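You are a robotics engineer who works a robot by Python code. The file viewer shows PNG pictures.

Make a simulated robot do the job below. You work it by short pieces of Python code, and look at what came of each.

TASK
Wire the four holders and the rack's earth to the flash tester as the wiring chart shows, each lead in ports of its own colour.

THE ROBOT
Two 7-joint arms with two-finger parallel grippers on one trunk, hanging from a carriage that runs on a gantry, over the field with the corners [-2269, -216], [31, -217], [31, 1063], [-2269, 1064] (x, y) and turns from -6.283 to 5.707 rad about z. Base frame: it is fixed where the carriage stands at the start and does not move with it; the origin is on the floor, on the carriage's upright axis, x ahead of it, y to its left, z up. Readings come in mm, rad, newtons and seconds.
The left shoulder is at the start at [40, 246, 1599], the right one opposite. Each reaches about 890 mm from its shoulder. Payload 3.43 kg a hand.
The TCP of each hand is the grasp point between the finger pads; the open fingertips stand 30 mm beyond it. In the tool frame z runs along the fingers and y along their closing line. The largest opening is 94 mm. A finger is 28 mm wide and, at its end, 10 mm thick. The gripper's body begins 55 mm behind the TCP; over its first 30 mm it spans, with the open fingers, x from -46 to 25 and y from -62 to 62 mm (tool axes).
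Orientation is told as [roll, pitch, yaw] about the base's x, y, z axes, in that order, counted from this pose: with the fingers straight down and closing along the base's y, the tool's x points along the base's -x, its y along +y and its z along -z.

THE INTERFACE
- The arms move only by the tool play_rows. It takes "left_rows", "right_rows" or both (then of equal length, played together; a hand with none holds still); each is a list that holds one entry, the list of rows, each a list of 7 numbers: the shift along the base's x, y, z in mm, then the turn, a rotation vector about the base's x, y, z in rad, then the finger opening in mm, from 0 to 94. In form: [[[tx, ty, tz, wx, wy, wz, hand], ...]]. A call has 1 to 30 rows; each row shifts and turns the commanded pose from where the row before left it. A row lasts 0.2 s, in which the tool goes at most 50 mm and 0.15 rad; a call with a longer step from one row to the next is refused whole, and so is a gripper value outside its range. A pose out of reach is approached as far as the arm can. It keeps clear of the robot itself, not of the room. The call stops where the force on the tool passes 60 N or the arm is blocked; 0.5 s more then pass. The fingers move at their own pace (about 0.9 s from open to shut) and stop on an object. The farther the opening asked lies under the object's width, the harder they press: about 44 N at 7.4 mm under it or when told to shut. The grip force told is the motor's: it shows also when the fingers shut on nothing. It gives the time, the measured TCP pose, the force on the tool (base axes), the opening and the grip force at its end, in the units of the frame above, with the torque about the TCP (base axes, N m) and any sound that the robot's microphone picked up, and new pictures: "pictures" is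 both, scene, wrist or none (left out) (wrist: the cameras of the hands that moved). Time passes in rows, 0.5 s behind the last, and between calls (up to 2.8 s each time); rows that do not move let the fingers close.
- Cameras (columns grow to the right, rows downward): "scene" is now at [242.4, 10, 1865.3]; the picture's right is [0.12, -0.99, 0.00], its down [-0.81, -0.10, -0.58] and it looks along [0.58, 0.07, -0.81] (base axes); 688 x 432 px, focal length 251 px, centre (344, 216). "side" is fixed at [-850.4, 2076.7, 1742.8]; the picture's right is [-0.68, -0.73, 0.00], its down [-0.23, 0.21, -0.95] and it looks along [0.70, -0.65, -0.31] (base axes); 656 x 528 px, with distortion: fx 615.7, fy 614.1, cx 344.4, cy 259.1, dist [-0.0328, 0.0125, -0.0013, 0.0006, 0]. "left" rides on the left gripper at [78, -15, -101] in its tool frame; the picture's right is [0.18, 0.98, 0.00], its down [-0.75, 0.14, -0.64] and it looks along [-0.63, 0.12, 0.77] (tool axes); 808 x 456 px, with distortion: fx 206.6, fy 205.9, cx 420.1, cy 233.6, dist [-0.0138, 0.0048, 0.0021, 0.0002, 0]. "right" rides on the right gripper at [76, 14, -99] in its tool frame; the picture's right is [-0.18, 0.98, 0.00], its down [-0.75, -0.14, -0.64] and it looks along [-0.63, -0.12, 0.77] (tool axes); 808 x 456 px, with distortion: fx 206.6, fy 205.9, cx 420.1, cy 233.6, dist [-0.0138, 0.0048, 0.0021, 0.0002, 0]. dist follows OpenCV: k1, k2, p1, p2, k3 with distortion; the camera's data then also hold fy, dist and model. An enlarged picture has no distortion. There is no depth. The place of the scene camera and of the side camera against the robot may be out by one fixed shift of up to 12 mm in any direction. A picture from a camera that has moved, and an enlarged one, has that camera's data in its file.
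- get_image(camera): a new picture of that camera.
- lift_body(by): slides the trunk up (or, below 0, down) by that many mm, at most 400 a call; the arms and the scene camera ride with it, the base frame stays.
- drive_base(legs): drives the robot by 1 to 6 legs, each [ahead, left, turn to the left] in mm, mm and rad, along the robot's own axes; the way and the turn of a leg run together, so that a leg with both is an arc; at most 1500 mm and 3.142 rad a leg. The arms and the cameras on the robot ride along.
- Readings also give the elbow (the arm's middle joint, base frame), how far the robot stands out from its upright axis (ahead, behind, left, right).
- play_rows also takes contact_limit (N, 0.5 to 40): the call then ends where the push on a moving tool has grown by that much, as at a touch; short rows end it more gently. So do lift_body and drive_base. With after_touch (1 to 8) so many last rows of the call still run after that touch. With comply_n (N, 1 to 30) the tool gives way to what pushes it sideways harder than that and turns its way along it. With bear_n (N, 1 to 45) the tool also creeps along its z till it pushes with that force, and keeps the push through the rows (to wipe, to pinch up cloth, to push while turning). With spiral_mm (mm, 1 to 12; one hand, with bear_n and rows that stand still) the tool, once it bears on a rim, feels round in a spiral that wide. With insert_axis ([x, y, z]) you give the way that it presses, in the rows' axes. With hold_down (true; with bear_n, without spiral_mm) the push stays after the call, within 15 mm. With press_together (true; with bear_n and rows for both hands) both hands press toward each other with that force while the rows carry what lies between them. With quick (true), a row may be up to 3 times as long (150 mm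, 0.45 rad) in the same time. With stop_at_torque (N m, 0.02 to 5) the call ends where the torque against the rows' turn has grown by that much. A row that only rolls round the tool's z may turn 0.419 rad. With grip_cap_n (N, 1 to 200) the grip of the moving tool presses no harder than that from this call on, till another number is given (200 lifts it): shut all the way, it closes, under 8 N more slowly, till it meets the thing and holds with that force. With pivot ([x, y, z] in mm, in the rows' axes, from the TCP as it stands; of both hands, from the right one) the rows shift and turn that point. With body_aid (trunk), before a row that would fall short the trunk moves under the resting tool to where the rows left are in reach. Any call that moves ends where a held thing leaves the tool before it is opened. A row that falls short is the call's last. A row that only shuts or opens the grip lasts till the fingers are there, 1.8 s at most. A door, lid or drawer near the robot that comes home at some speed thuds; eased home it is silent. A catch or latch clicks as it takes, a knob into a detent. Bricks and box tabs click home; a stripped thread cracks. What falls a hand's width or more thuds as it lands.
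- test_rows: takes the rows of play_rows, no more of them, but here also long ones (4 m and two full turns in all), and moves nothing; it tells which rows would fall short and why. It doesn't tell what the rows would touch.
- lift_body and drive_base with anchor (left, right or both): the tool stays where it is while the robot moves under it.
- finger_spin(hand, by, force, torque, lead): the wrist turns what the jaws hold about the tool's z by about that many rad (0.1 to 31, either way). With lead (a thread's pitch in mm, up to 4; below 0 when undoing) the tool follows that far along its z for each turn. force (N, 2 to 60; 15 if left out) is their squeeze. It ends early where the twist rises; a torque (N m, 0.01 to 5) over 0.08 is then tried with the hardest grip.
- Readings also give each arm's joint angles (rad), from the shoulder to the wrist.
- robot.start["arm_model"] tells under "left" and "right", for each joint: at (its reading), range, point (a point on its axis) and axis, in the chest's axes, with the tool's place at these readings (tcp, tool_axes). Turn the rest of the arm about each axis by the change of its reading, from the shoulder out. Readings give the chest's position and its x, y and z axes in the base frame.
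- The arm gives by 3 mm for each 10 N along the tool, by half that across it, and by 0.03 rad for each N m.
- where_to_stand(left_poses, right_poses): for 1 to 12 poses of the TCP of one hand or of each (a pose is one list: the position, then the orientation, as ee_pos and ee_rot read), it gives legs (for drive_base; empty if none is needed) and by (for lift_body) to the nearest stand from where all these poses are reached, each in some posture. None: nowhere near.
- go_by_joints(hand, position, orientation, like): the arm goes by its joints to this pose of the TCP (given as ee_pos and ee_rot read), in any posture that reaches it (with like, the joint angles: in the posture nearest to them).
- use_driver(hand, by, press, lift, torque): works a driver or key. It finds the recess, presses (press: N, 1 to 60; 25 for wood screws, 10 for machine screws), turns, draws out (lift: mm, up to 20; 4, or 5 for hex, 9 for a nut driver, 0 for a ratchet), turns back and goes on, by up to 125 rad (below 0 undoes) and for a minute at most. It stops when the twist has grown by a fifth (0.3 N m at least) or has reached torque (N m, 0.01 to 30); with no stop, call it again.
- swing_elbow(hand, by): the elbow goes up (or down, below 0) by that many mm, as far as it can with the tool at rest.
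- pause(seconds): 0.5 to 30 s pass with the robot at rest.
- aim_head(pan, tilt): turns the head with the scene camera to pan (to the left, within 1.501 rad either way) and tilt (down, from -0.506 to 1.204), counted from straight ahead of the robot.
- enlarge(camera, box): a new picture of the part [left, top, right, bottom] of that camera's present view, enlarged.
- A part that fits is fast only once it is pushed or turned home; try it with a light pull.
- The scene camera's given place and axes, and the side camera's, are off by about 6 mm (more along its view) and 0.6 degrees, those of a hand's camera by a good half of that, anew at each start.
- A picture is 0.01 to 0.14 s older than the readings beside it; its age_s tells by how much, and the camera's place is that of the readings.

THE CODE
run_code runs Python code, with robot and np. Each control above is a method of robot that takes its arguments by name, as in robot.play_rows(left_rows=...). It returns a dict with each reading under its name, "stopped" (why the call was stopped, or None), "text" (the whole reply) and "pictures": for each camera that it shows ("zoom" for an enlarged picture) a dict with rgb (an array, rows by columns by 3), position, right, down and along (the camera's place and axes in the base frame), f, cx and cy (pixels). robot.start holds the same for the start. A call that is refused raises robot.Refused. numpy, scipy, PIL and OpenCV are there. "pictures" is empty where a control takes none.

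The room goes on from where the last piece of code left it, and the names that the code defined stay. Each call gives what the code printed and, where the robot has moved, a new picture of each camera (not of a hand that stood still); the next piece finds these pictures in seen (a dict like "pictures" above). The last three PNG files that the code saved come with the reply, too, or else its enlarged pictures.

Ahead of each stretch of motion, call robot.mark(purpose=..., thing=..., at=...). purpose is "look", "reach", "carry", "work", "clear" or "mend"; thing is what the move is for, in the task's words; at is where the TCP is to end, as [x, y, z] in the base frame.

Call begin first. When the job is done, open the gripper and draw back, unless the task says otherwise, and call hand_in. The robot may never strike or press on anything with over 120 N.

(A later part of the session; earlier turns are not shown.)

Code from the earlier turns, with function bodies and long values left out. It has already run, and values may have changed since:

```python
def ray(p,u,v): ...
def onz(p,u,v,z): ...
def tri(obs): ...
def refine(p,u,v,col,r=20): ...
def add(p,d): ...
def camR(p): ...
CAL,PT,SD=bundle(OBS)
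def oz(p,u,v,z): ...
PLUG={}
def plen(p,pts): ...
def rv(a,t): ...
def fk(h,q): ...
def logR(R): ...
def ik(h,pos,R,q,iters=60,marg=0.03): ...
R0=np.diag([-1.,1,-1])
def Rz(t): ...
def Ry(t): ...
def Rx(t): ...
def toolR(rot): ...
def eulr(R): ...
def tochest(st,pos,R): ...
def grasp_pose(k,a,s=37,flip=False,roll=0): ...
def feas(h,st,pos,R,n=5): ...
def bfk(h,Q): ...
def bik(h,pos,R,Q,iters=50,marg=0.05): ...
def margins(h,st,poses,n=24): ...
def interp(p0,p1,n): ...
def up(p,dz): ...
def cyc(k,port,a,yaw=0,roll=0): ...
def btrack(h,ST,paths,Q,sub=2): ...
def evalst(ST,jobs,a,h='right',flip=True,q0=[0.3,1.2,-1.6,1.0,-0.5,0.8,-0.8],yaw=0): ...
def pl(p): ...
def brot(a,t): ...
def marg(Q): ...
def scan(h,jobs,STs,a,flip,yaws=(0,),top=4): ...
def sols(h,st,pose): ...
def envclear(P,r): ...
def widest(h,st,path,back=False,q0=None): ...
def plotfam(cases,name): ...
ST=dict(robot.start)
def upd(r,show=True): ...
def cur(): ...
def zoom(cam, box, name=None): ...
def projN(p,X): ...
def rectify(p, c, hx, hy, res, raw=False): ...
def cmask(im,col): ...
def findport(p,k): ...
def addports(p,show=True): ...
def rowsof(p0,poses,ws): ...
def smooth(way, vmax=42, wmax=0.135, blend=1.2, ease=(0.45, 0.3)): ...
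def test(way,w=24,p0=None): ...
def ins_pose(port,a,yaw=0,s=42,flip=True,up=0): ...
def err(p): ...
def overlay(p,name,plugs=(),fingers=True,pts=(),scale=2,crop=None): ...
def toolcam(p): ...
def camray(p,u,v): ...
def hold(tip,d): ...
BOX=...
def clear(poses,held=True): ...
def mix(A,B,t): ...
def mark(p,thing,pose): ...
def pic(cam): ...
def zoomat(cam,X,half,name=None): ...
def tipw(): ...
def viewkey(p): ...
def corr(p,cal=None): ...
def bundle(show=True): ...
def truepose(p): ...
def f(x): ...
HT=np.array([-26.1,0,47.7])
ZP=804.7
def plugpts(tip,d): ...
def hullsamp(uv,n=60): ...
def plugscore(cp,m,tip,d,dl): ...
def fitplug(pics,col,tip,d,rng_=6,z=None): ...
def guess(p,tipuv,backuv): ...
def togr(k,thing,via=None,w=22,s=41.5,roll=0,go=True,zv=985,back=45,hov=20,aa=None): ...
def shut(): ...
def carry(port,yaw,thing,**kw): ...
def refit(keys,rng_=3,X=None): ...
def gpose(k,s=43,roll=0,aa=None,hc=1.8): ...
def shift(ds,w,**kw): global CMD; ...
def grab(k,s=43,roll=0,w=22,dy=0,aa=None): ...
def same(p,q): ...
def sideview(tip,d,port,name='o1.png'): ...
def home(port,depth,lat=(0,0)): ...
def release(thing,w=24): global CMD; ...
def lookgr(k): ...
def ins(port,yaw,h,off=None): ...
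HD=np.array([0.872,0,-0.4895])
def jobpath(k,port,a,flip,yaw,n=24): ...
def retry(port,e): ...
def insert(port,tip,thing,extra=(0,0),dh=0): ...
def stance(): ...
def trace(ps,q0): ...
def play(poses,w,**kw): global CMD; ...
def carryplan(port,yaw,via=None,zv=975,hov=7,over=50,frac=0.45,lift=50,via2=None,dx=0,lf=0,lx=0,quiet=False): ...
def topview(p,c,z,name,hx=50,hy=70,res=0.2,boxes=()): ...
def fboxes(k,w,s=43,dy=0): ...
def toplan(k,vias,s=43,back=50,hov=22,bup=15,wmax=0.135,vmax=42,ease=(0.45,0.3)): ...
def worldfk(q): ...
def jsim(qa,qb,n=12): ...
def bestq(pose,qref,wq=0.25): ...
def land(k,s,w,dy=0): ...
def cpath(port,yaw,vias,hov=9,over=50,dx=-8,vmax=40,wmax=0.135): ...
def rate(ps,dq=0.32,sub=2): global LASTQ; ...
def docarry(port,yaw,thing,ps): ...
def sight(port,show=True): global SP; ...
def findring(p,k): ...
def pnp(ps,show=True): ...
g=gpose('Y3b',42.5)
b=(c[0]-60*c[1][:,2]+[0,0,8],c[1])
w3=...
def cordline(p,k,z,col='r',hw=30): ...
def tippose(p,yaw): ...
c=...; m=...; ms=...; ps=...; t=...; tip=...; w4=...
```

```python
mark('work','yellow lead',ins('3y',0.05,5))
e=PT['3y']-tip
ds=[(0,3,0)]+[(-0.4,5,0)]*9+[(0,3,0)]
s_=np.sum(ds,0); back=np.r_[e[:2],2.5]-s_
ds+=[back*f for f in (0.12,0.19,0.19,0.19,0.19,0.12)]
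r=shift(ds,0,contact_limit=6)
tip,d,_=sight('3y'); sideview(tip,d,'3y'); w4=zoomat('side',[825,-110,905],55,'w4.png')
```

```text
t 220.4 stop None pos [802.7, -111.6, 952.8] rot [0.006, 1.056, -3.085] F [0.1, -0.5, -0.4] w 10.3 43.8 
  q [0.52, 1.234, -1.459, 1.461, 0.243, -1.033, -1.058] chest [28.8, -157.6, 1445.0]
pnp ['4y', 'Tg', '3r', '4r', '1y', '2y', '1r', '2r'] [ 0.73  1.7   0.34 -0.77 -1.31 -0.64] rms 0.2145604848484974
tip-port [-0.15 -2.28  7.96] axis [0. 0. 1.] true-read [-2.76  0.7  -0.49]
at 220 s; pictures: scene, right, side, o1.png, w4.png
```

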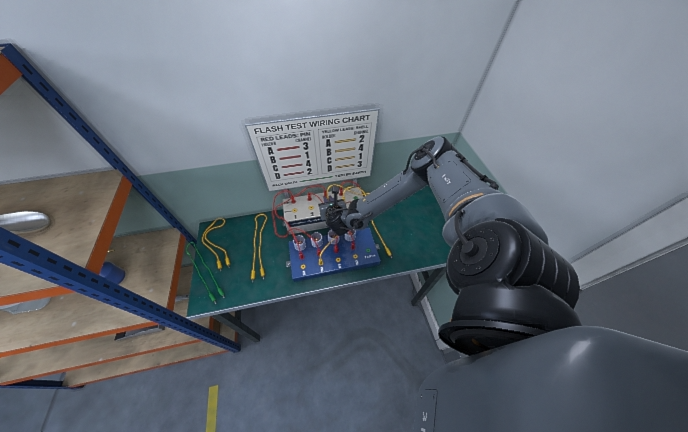

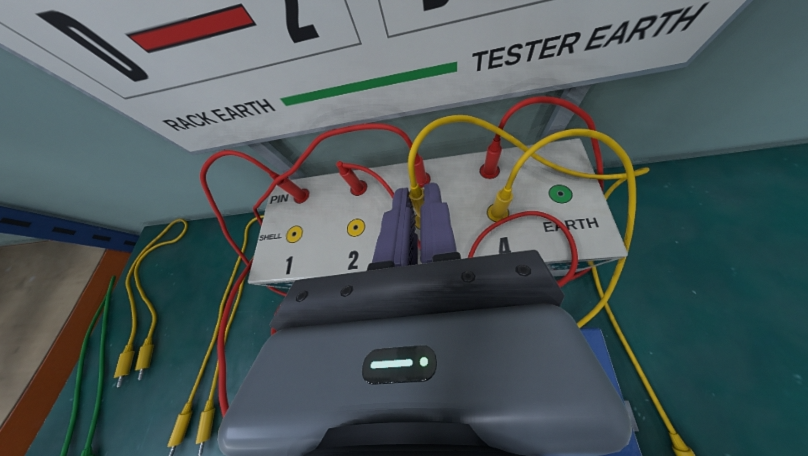

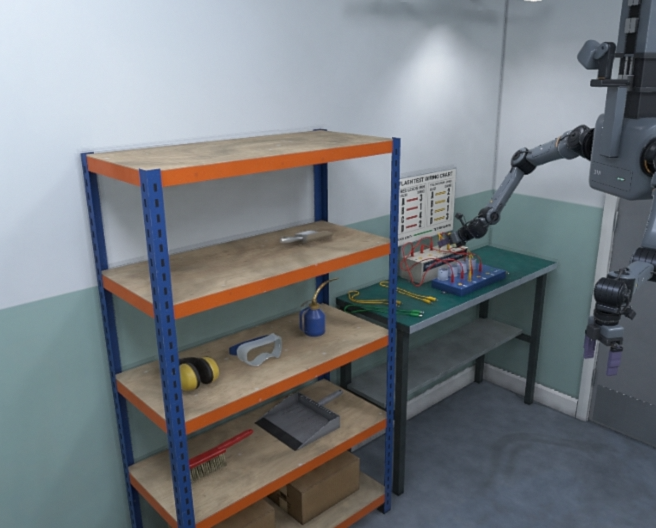

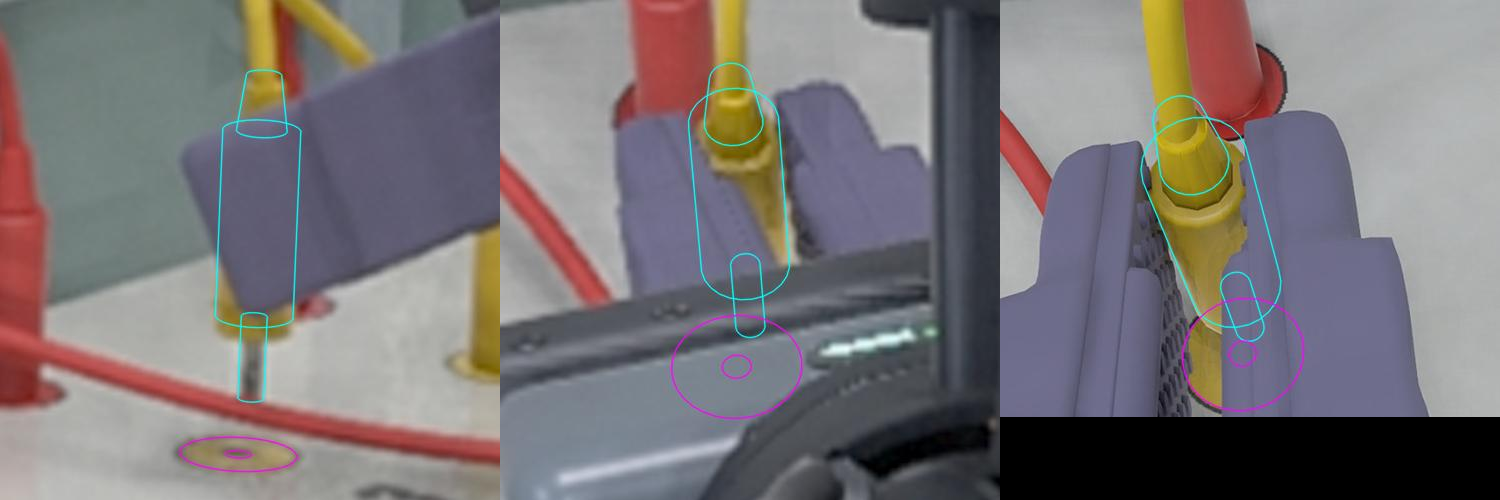

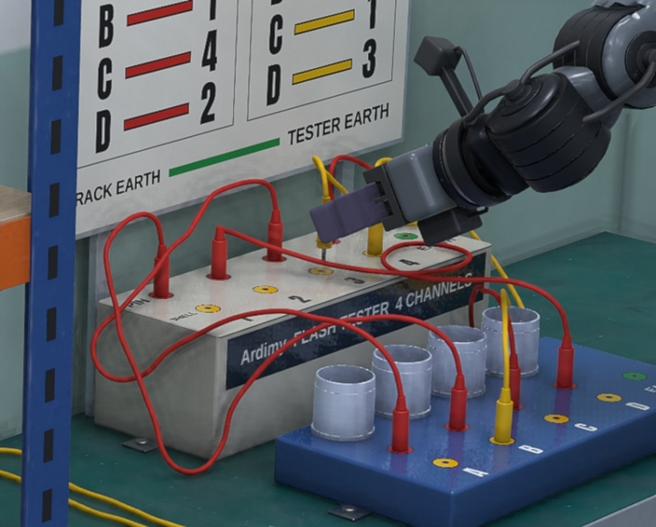

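```python
res=insert('3y',tip,'yellow lead',dh=-2)
w2=zoomat('scene',[660,-340,805],57,'w2.png')
```

```text
t 221.2 stop None pos [802.6, -109.6, 948.8] rot [0.006, 1.056, -3.087] F [0.3, 0.4, -0.4] w 10.3 43.8 
  q [0.52, 1.22, -1.459, 1.443, 0.243, -1.03, -1.058] chest [28.8, -157.5, 1445.0]
tip-port [0.89 0.09 4.34] axis [0. 0. 1.] true-read [-1.7   1.03 -0.16]
t 222.9 stop None pos [802.6, -108.2, 941.5] rot [0.002, 1.059, -3.09] F [-2.3, 0.3, 3.8] w 10.3 44.2 
  q [0.517, 1.201, -1.468, 1.419, 0.26, -1.025, -1.059] chest [28.9, -157.4, 1445.0]
depth 5.0
t 224.8 stop None pos [801.8, -109.4, 932.5] rot [-0.007, 1.073, -3.103] F [-6.3, -0.3, 19.9] w 10.3 43.8 
  q [0.513, 1.168, -1.489, 1.377, 0.304, -1.023, -1.068] chest [30.5, -157.4, 1445.4]
heard snap
pnp ['4y', 'Tg', '3r', '4r', '1y', '2y', '1r', '2r'] [ 1.87  1.4  -0.02 -0.53  0.05 -0.21] rms 0.16803294378931086
tip-port [  1.16   0.38 -11.65] axis [-0.01 -0.    1.  ] true-read [-1.4   0.91 -0.34]
at 225 s; pictures: scene, right, side, o1.png, w2.png
```

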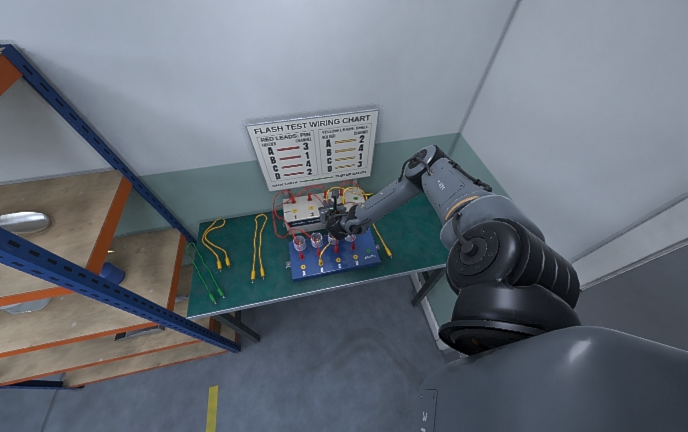

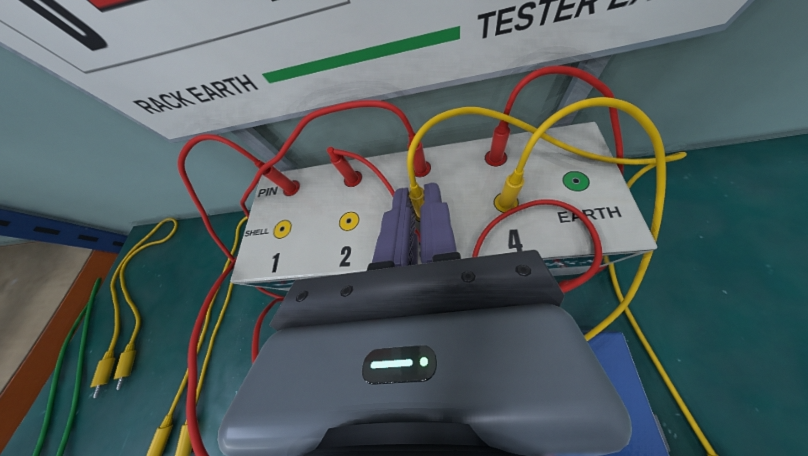

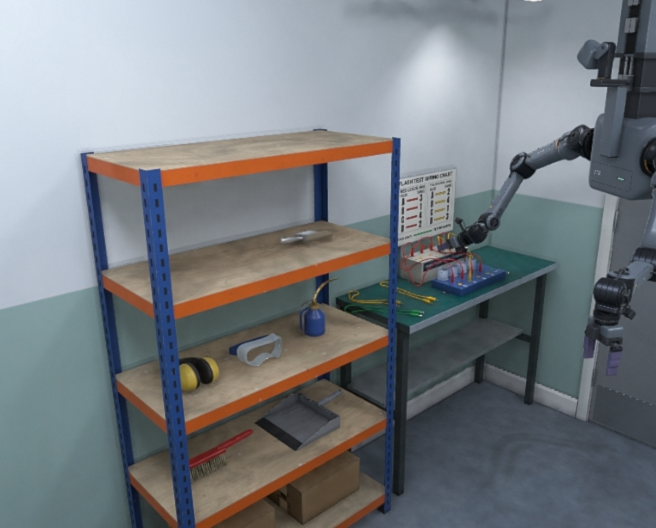

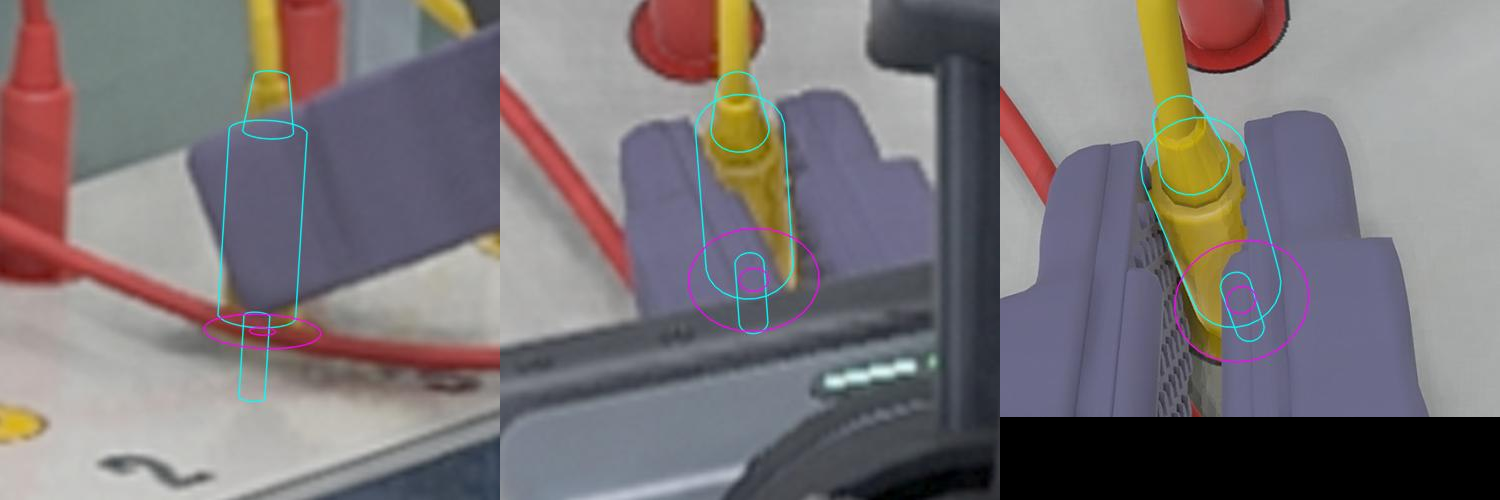

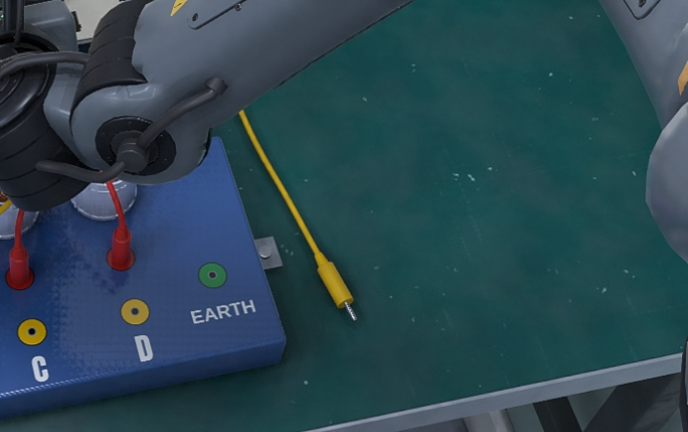

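```python
release('yellow lead')
print(cur())
zoom('right',[365,160,475,230],'w1.png')
```

```text
t 225.7 stop None pos [802.4, -109.0, 932.0] rot [0.003, 1.055, -3.087] F [-0.2, -0.4, 0.9] w 24.5 0.1 
  q [0.51, 1.178, -1.475, 1.384, 0.271, -1.007, -1.059] chest [30.1, -157.4, 1445.1]
(array([ 802.4, -109. ,  932. ]), array([[ 0.49,  0.05,  0.87],
       [ 0.03, -1.  ,  0.04],
       [ 0.87,  0.  , -0.49]]))
at 226 s; pictures: scene, right, side, w1.png
```

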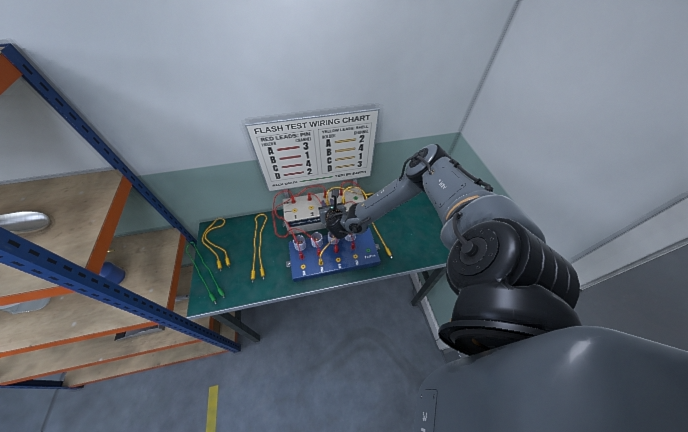

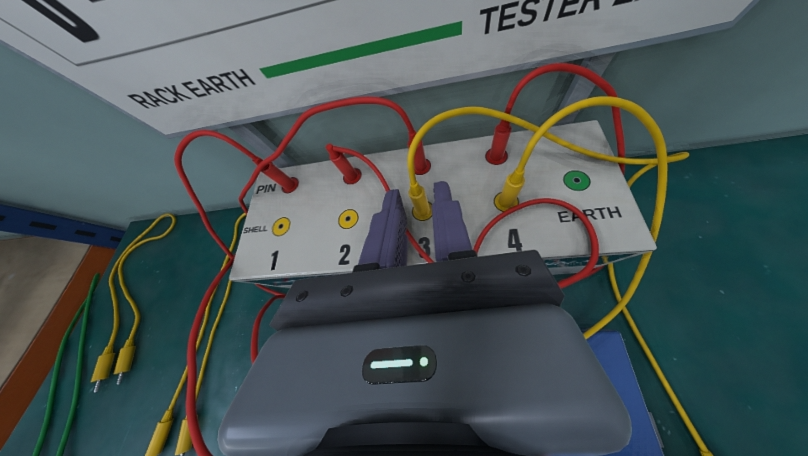

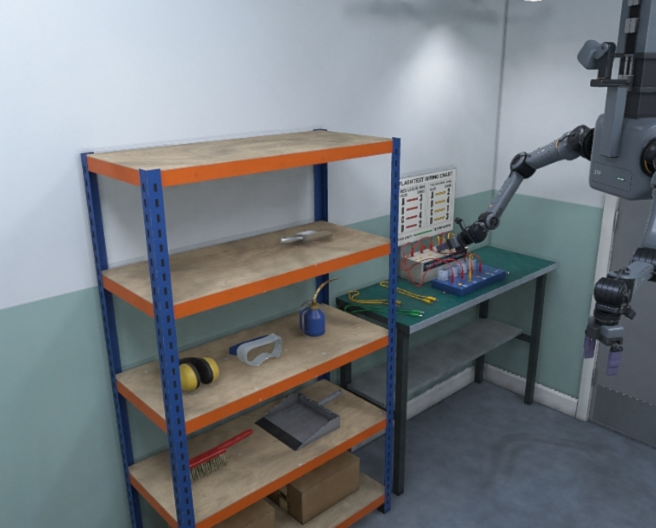

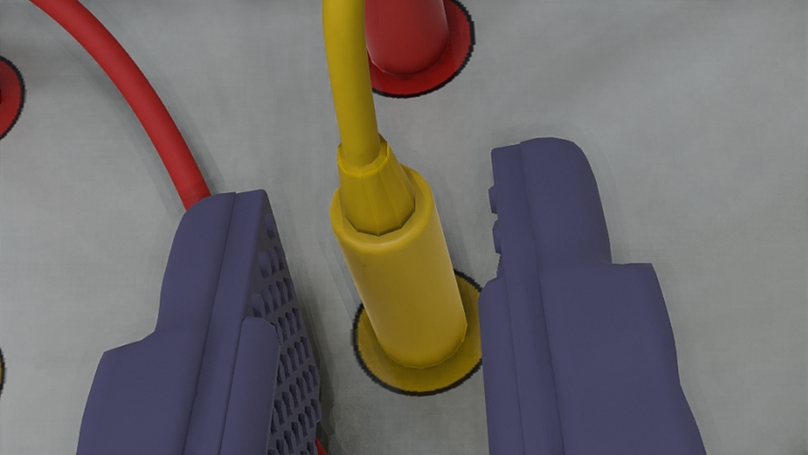

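```python
X=np.array([612,-331,ZP]); w2=zoomat('scene',X,57,'w2.png')
zoom('scene',[270,170,410,290],'w3.png')
```

```text
at 226 s; pictures: w2.png, w3.png
```

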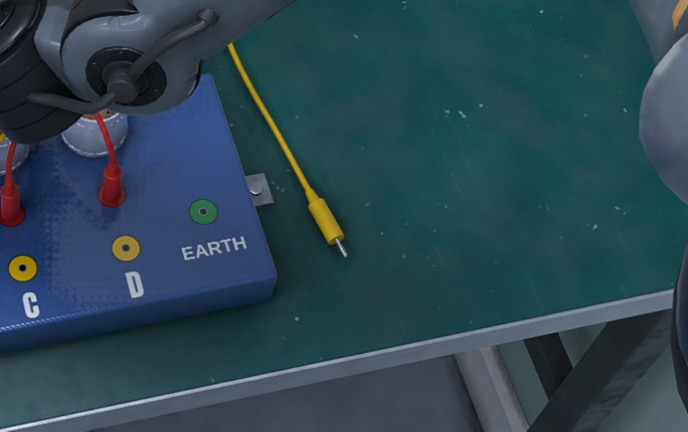

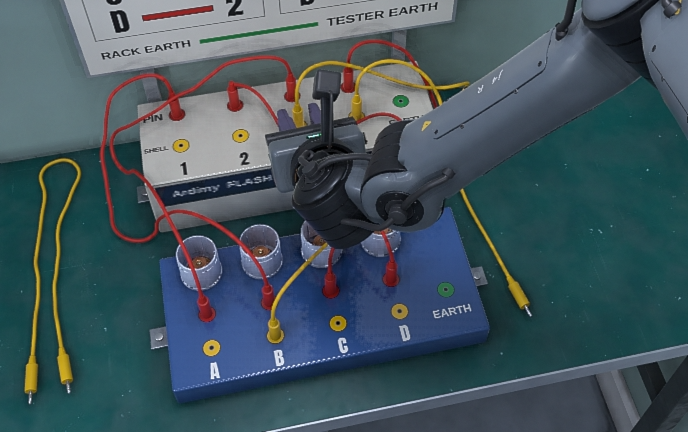

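```python
PLUG['Y3a']=fitplug([w2],'y',*guess(w2,(347,257),(310,190)),3)
overlay(w2,'o3.png',[PLUG['Y3a']],fingers=False,scale=1)
print(PLUG['Y3a'],BOX)
g=gpose('Y3a',42.5); print(g, clear([g],False))
ps,g,ok=toplan('Y3a',[(690,-220,1000,0.4),(620,-315,950,0.85)],s=42.5,back=50)
print(rate([ins('Dy',-0.2,-14)]))
```

```text
plug [ 582.63 -322.57  804.7 ] deg 9.9 score 0.6
(array([ 582.63, -322.57,  804.7 ]), array([0.99, 0.17, 0.  ])) {'bench': ([515, -650, 0], [930, 456, 797]), 'rack': ([563, -268, 0], [725, 73, 832]), 'holders': ([674, -200, 0], [722, 52, 876]), 'tester': ([780, -268, 0], [902, 74, 896.5]), 'chart': ([908, -320, 900], [990, 120, 1250]), 'wall': ([935, -900, 0], [1200, 900, 2000]), 'wallr': ([-900, -900, 0], [1200, -655, 2000]), 'shelf': ([520, 505, 0], [940, 1500, 1500])}
(array([ 627.34, -314.81,  833.48]), array([[ 0.85,  0.17, -0.49],
       [ 0.15, -0.99, -0.09],
       [-0.5 , -0.  , -0.87]])) {'bench': (3, 0), 'rack': (26, 0), 'holders': (46, 0), 'tester': (18, 0)}
Y3a 15 {'bench': (25, 12), 'rack': (26, 11), 'holders': (48, 12), 'tester': (25, 12)} every row is in reach room 0.56 [1.02, 0.97, 0.8, 0.69, 0.63, 0.62, 0.59, 0.62, 0.67, 0.73, 0.8, 0.73, 0.56, 0.63, 0.59, 0.62]
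(-1, [])
at 226 s; pictures: scene, side, o3.png
```

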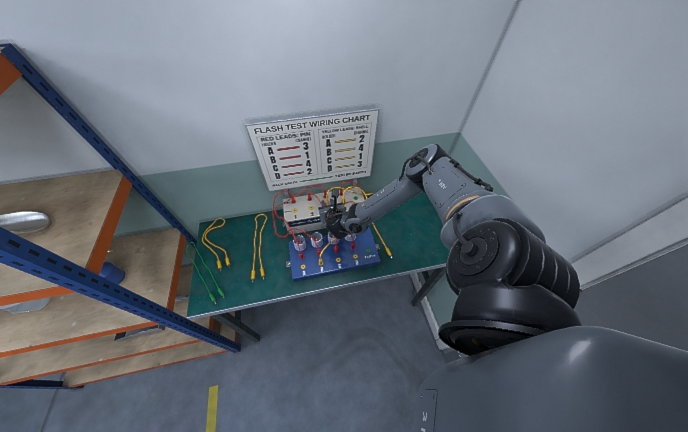

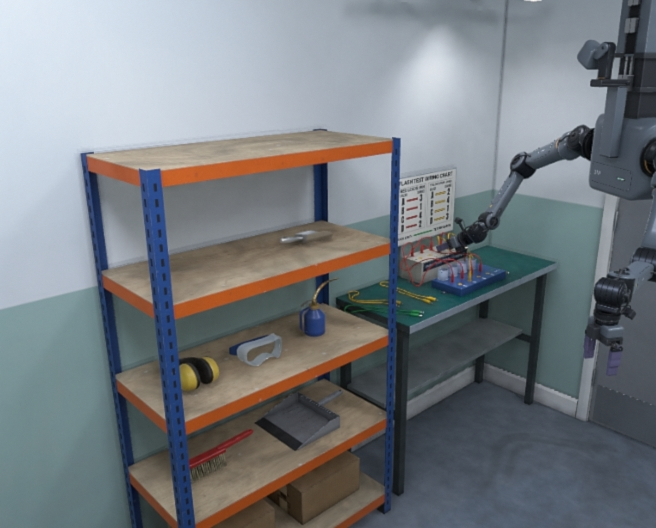

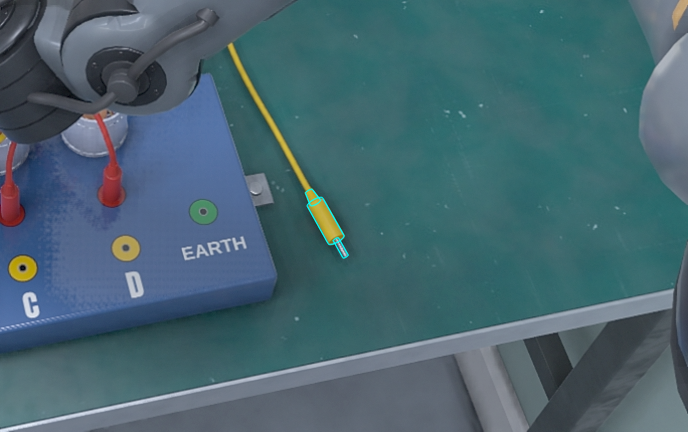

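```python
ps,g,ok=toplan('Y3a',[(690,-220,1005,0.4),(612,-320,950,0.85)],s=42.5,back=50)
if ok:
    mark('reach','yellow lead',g); play(ps,[24,24,24]+[22]*(len(ps)-3)); print(err(ps[-1])); lookgr('Y3a')
```

```text
Y3a 15 {'bench': (25, 12), 'rack': (26, 11), 'holders': (48, 12), 'tester': (25, 12)} every row is in reach room 0.26 [1.02, 0.97, 0.79, 0.68, 0.62, 0.61, 0.58, 0.61, 0.65, 0.71, 0.77, 0.73, 0.59, 0.63, 0.6, 0.62]
t 229.2 stop None pos [625.9, -315.2, 856.2] rot [0.001, -0.518, -2.971] F [-0.2, -0.2, -0.4] w 22.3 0.1 
  q [0.49, 1.19, -1.449, 0.904, -1.079, 0.504, -1.065] chest [29.2, -156.2, 1443.8]
(array([-1.44, -0.39,  0.72]), array([ 0.1 , -5.66, -0.83]))
hand plug [ 582.88 -321.5   804.7 ] deg 9.8 score 0.76
scene plug [ 582.41 -322.15  804.7 ] deg 8.1 score 0.4
at 229 s; pictures: scene, right, side, o1.png
```

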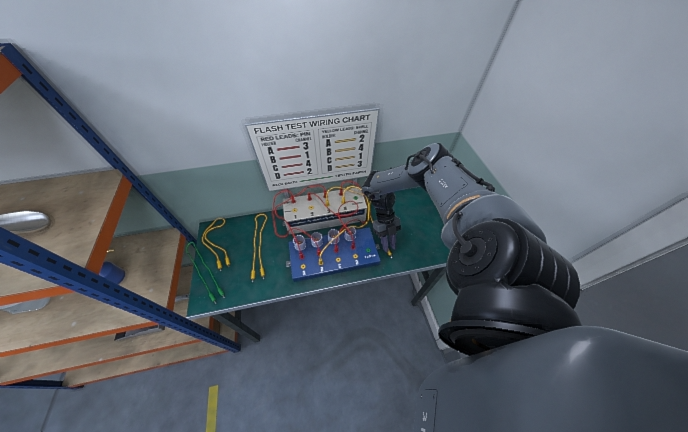

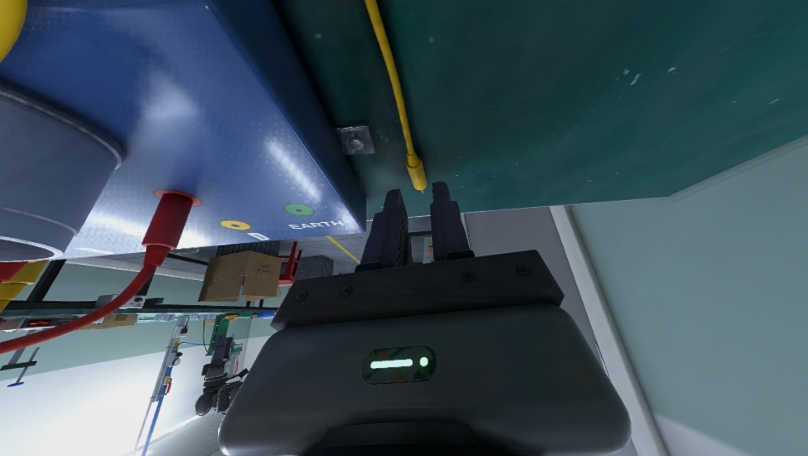

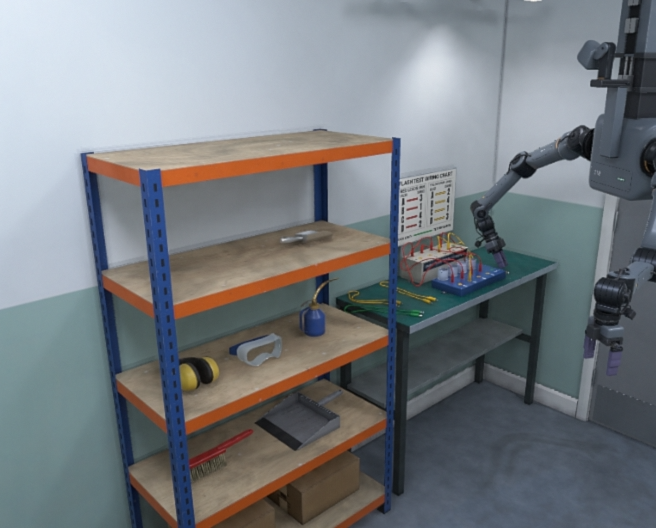

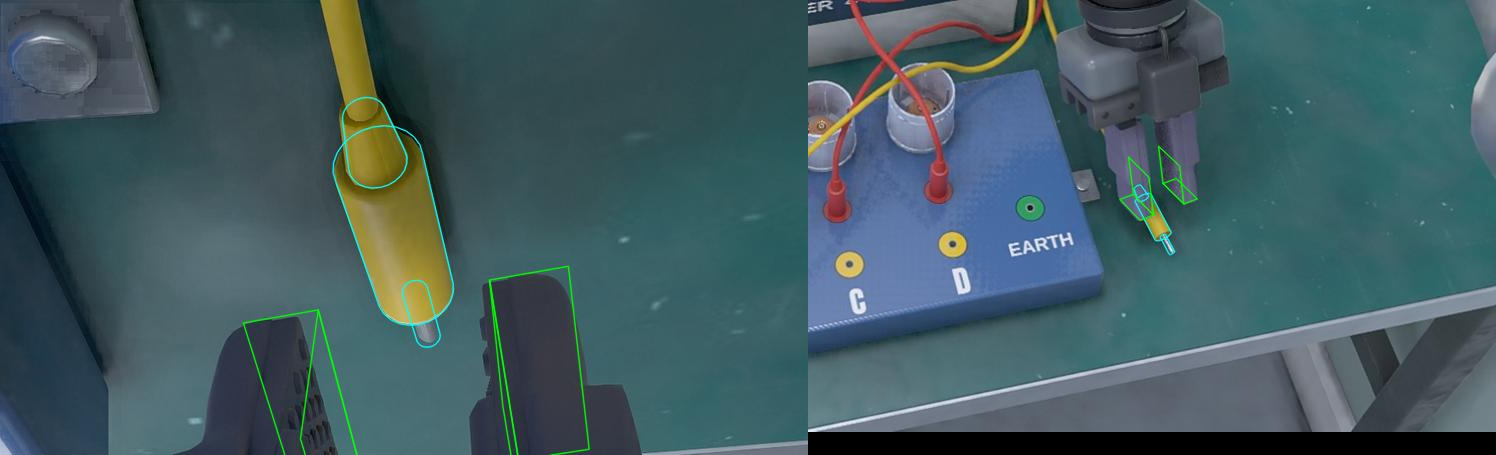

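```python
ok=grab('Y3a',s=42.5); print(ok)
c=cur()
for yaw in (-0.2,0.0):
    ps=cpath('Dy',yaw,[(c[0][0],c[0][1],880,0),(605,-270,935,0.5)],hov=8,over=45)
    print(yaw,len(ps),rate(ps+[ins('Dy',yaw,-14)])[0],clear(ps[1:-2]),test(ps+[ins('Dy',yaw,-18)],0))
```

```text
plug [ 582.91 -321.5   804.7 ] deg 9.8 score 0.76
t 231.9 stop stopped in row 11 (right hand): the force on the tool changed by as much as was asked; the commanded pose now lies on the row's line, as far along as the tool got pos [628.1, -315.2, 833.0] rot [-0.003, -0.525, -2.972] F [-0.7, 0.0, 0.4] w 22.3 0.1 
  q [0.513, 1.072, -1.518, 0.709, -1.079, 0.576, -1.129] chest [29.1, -156.2, 1443.7]
err (array([ 0.67,  0.42, -0.48]), array([ 2.32,  1.82, -3.45]))
t 232.6 stop None pos [628.2, -315.1, 833.0] rot [-0.004, -0.523, -2.97] F [-0.9, 0.5, 0.1] w 10.4 43.8 
  q [0.513, 1.072, -1.518, 0.709, -1.079, 0.576, -1.129] chest [29.2, -156.2, 1443.7]
True
-0.2 16 0.32 {'bench': (49, 0), 'rack': (26, 0), 'tester': (38, 0)} every row is in reach
0.0 15 0.31 {'bench': (51, 0), 'rack': (26, 0), 'tester': (40, 0)} every row is in reach
at 233 s; pictures: scene, right, side, w1.png
```

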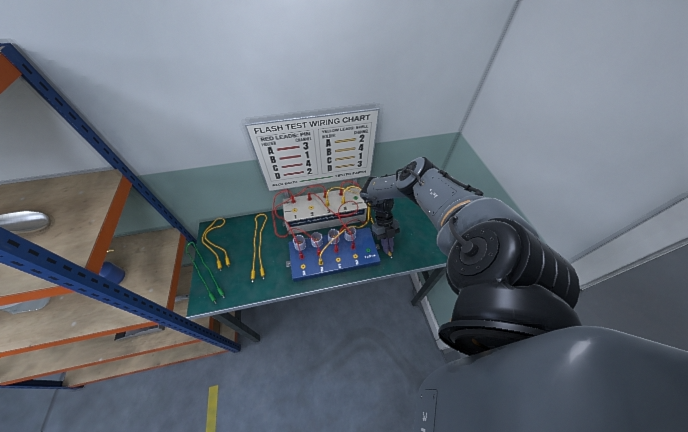

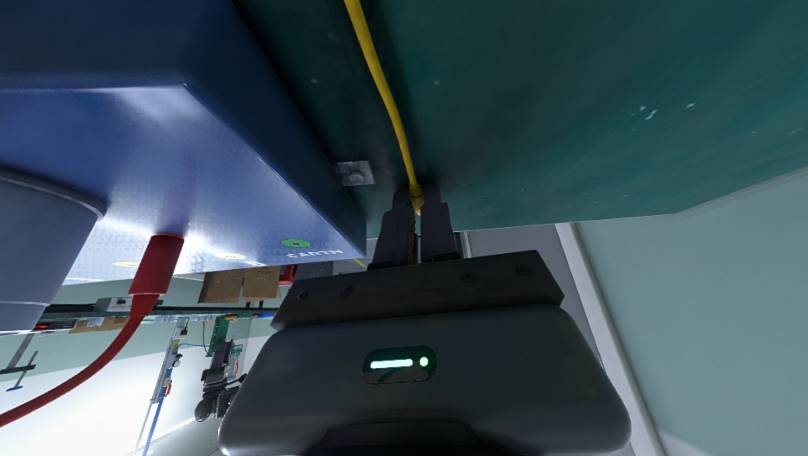

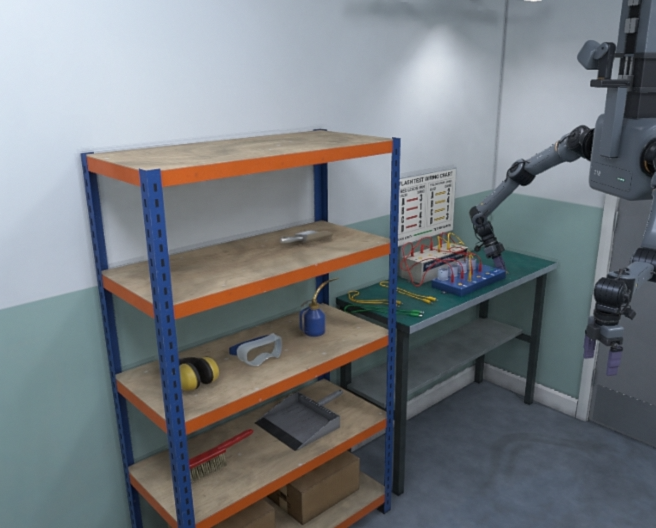

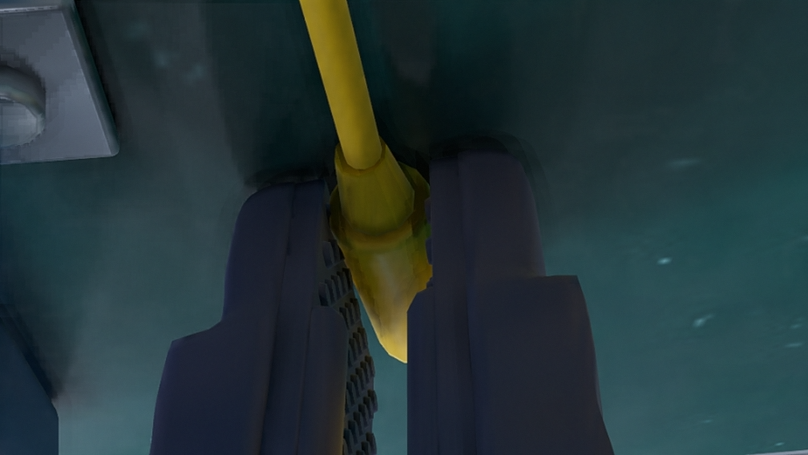

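```python
c=cur(); ps=cpath('Dy',0.0,[(c[0][0],c[0][1],880,0),(605,-270,935,0.5)],hov=8,over=45)
res=docarry('Dy',0.0,'yellow lead',ps)
```

```text
15 room 0.31 {'bench': (51, 0), 'rack': (26, 0), 'tester': (40, 0)} every row is in reach
t 238.0 stop None pos [578.0, -177.6, 885.9] rot [0.003, 1.061, -3.14] F [-0.5, 0.8, 0.1] w 10.4 43.6 
  q [-0.428, 0.602, -0.611, 1.62, 1.319, -0.712, -2.344] chest [29.0, -156.2, 1444.2]
(array([ 0.11, -1.26, -2.28]), array([-1.46, -1.72, -1.02])) [366.7, -419.9, 1172.4]
pnp ['Eg', 'Ay', 'By', 'Cy', 'Ar', 'Br', 'Cr', '1y', '2y', '3y', '2r'] [ 0.86  1.48  1.59  0.33  0.34 -0.54] rms 0.2703496746197005
tip-port [-0.76 -0.21  5.55] axis [-0.  0.  1.] true-read [-2.02  1.51 -0.27]
at 238 s; pictures: scene, right, side, o1.png
```

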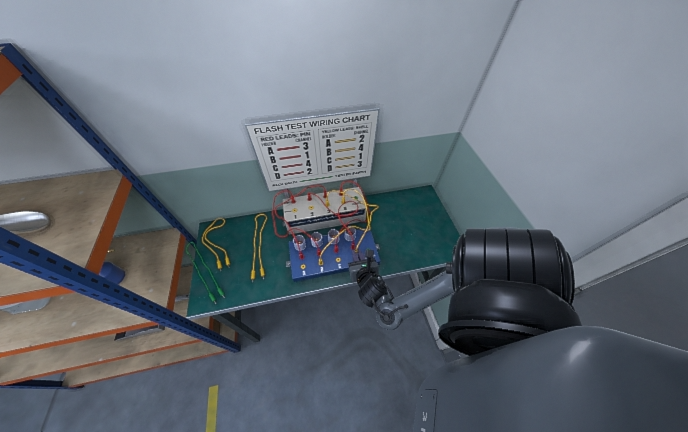

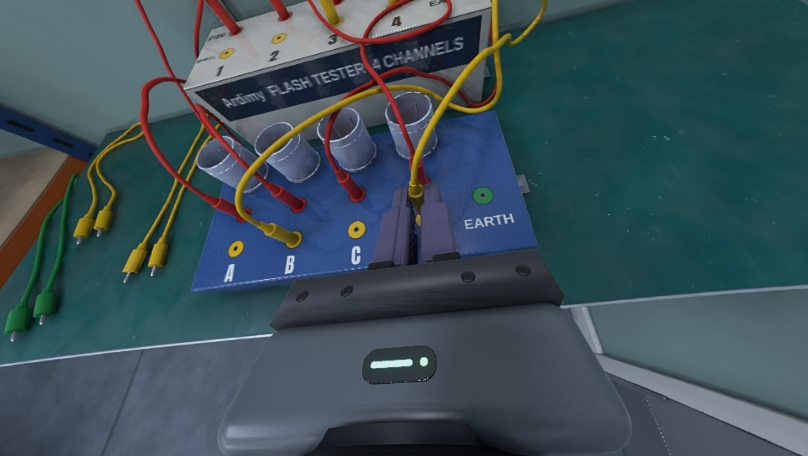

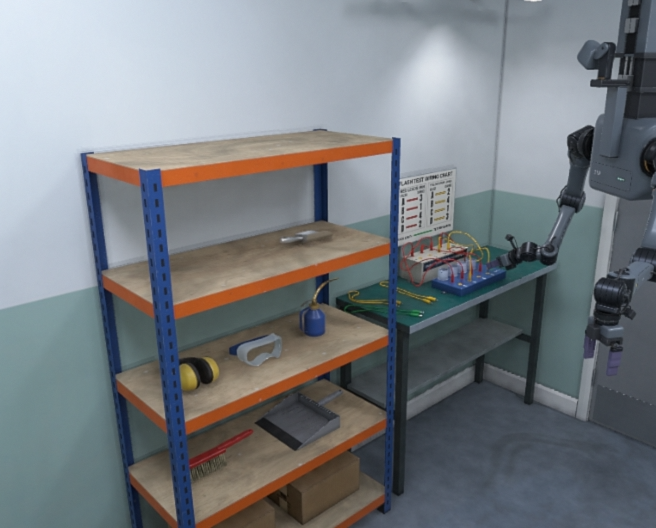

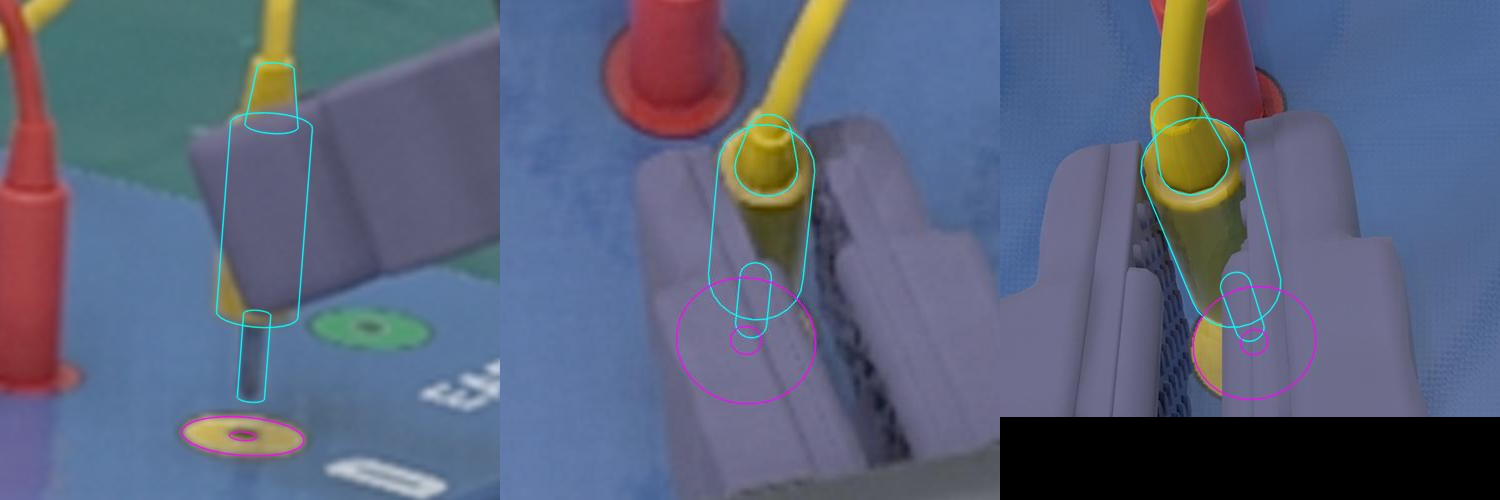

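```python
h=insert('Dy',res[0],'yellow lead'); print(h)
```

```text
t 240.4 stop None pos [578.3, -174.9, 873.2] rot [-0.002, 1.066, 3.14] F [-0.1, 0.7, 2.7] w 10.4 44.2 
  q [-0.438, 0.55, -0.557, 1.576, 1.264, -0.658, -2.335] chest [29.3, -156.1, 1444.2]
depth 7.1
t 242.0 stop None pos [577.4, -175.2, 866.6] rot [-0.008, 1.076, 3.134] F [-4.6, 0.3, 18.7] w 10.4 43.7 
  q [-0.424, 0.531, -0.562, 1.531, 1.257, -0.634, -2.311] chest [29.5, -157.3, 1445.7]
heard snap
pnp ['Eg', 'Dr', 'Ay', 'By', 'Cy', 'Ar', 'Br', 'Cr', '1y', '2y'] [ 1.95  1.88  0.25 -1.67 -0.46 -0.19] rms 0.3019231310148759
tip-port [ -0.25   0.09 -13.7 ] axis [-0.02 -0.    1.  ] true-read [-1.5  -0.69 -0.59]
snap
at 242 s; pictures: scene, right, side, o1.png
```

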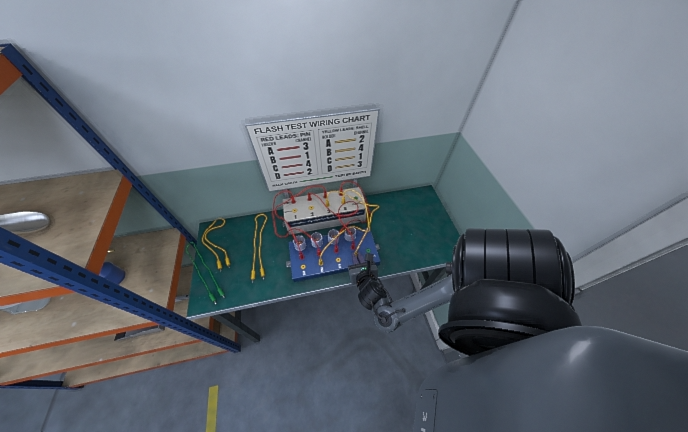

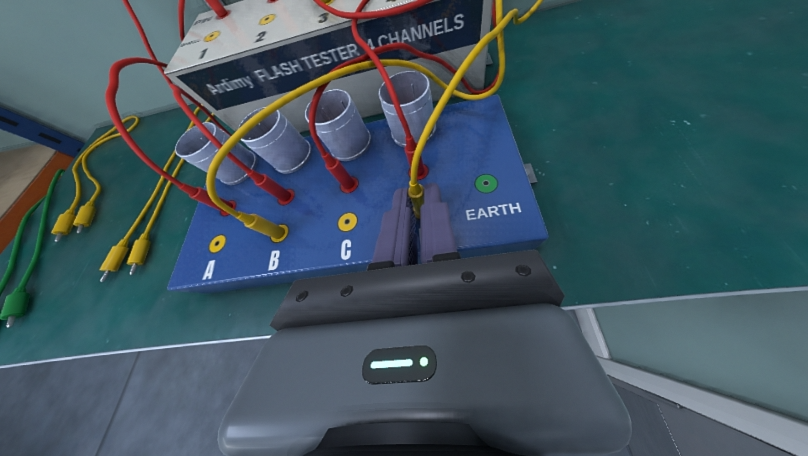

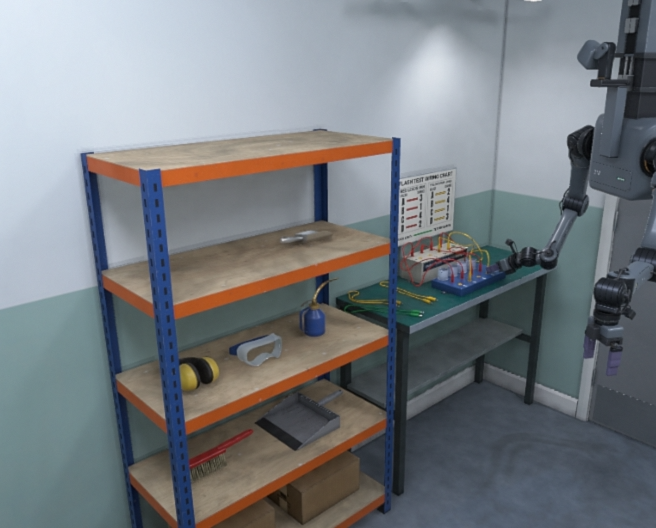

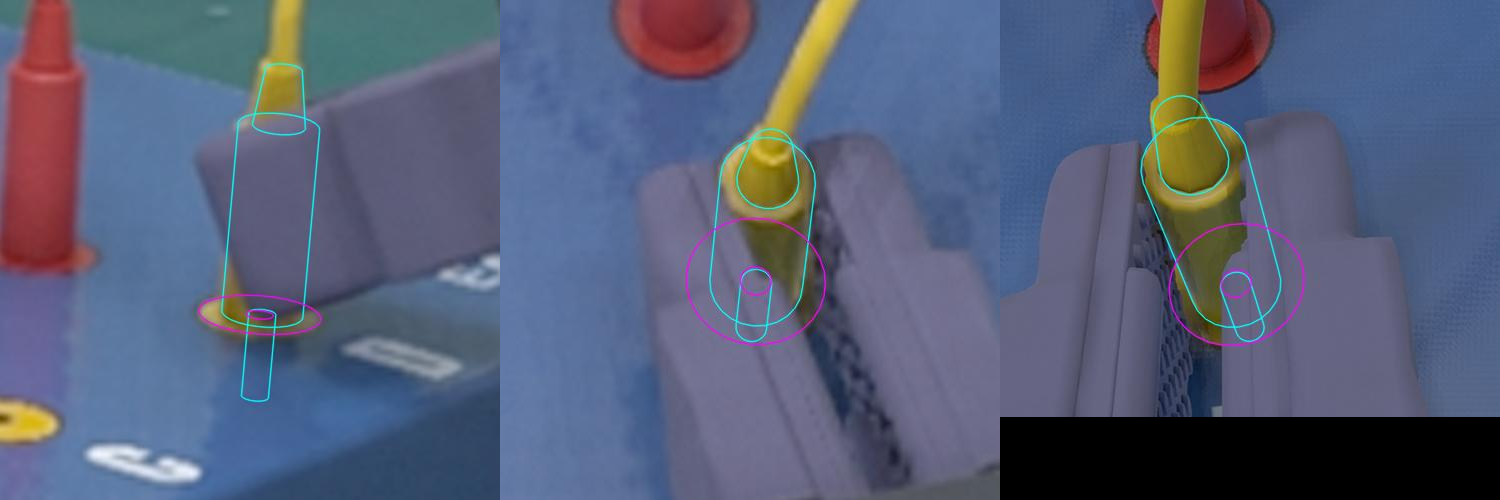

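```python
release('yellow lead')
zoom('right',[365,160,475,230],'w1.png')
print(stance())
print({k:v for k,v in PLUG.items() if k[0] in 'YG'})
zoom('scene',[170,190,310,320],'w3.png')
```

```text
t 242.9 stop None pos [576.7, -176.4, 866.0] rot [0.009, 1.062, -3.133] F [0.7, 0.1, -1.0] w 23.3 0.1 
  q [-0.429, 0.538, -0.559, 1.545, 1.253, -0.649, -2.321] chest [29.2, -157.3, 1445.4]
(29.2, -157.3, 1445.4, np.float64(1.0430170122499764))
{'G1': (array([541.87, 352.55, 804.7 ]), array([0.87, 0.49, 0.  ])), 'G2': (array([557.49, 324.72, 804.7 ]), array([0.87, 0.49, 0.  ])), 'Y1a': (array([666.78, 344.24, 804.7 ]), array([0.97, 0.25, 0.  ])), 'Y1b': (array([674.74, 313.21, 804.7 ]), array([0.97, 0.25, 0.  ])), 'Y2a': (array([595.6 , 224.26, 804.7 ]), array([ 1.  , -0.06,  0.  ])), 'Y2b': (array([599.11, 183.4 , 804.7 ]), array([0.99, 0.13, 0.  ])), 'Y3a': (array([ 582.72, -323.37,  804.7 ]), array([0.99, 0.17, 0.  ])), 'Y3b': (array([ 580.61, -347.22,  804.7 ]), array([ 0.96, -0.26,  0.  ])), 'Y4a': (array([ 539.94, -411.37,  804.7 ]), array([ 0.99, -0.12,  0.  ])), 'Y4b': (array([ 535.59, -456.77,  804.7 ]), array([1.  , 0.02, 0.  ]))}
at 243 s; pictures: scene, right, side, w1.png, w3.png
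```

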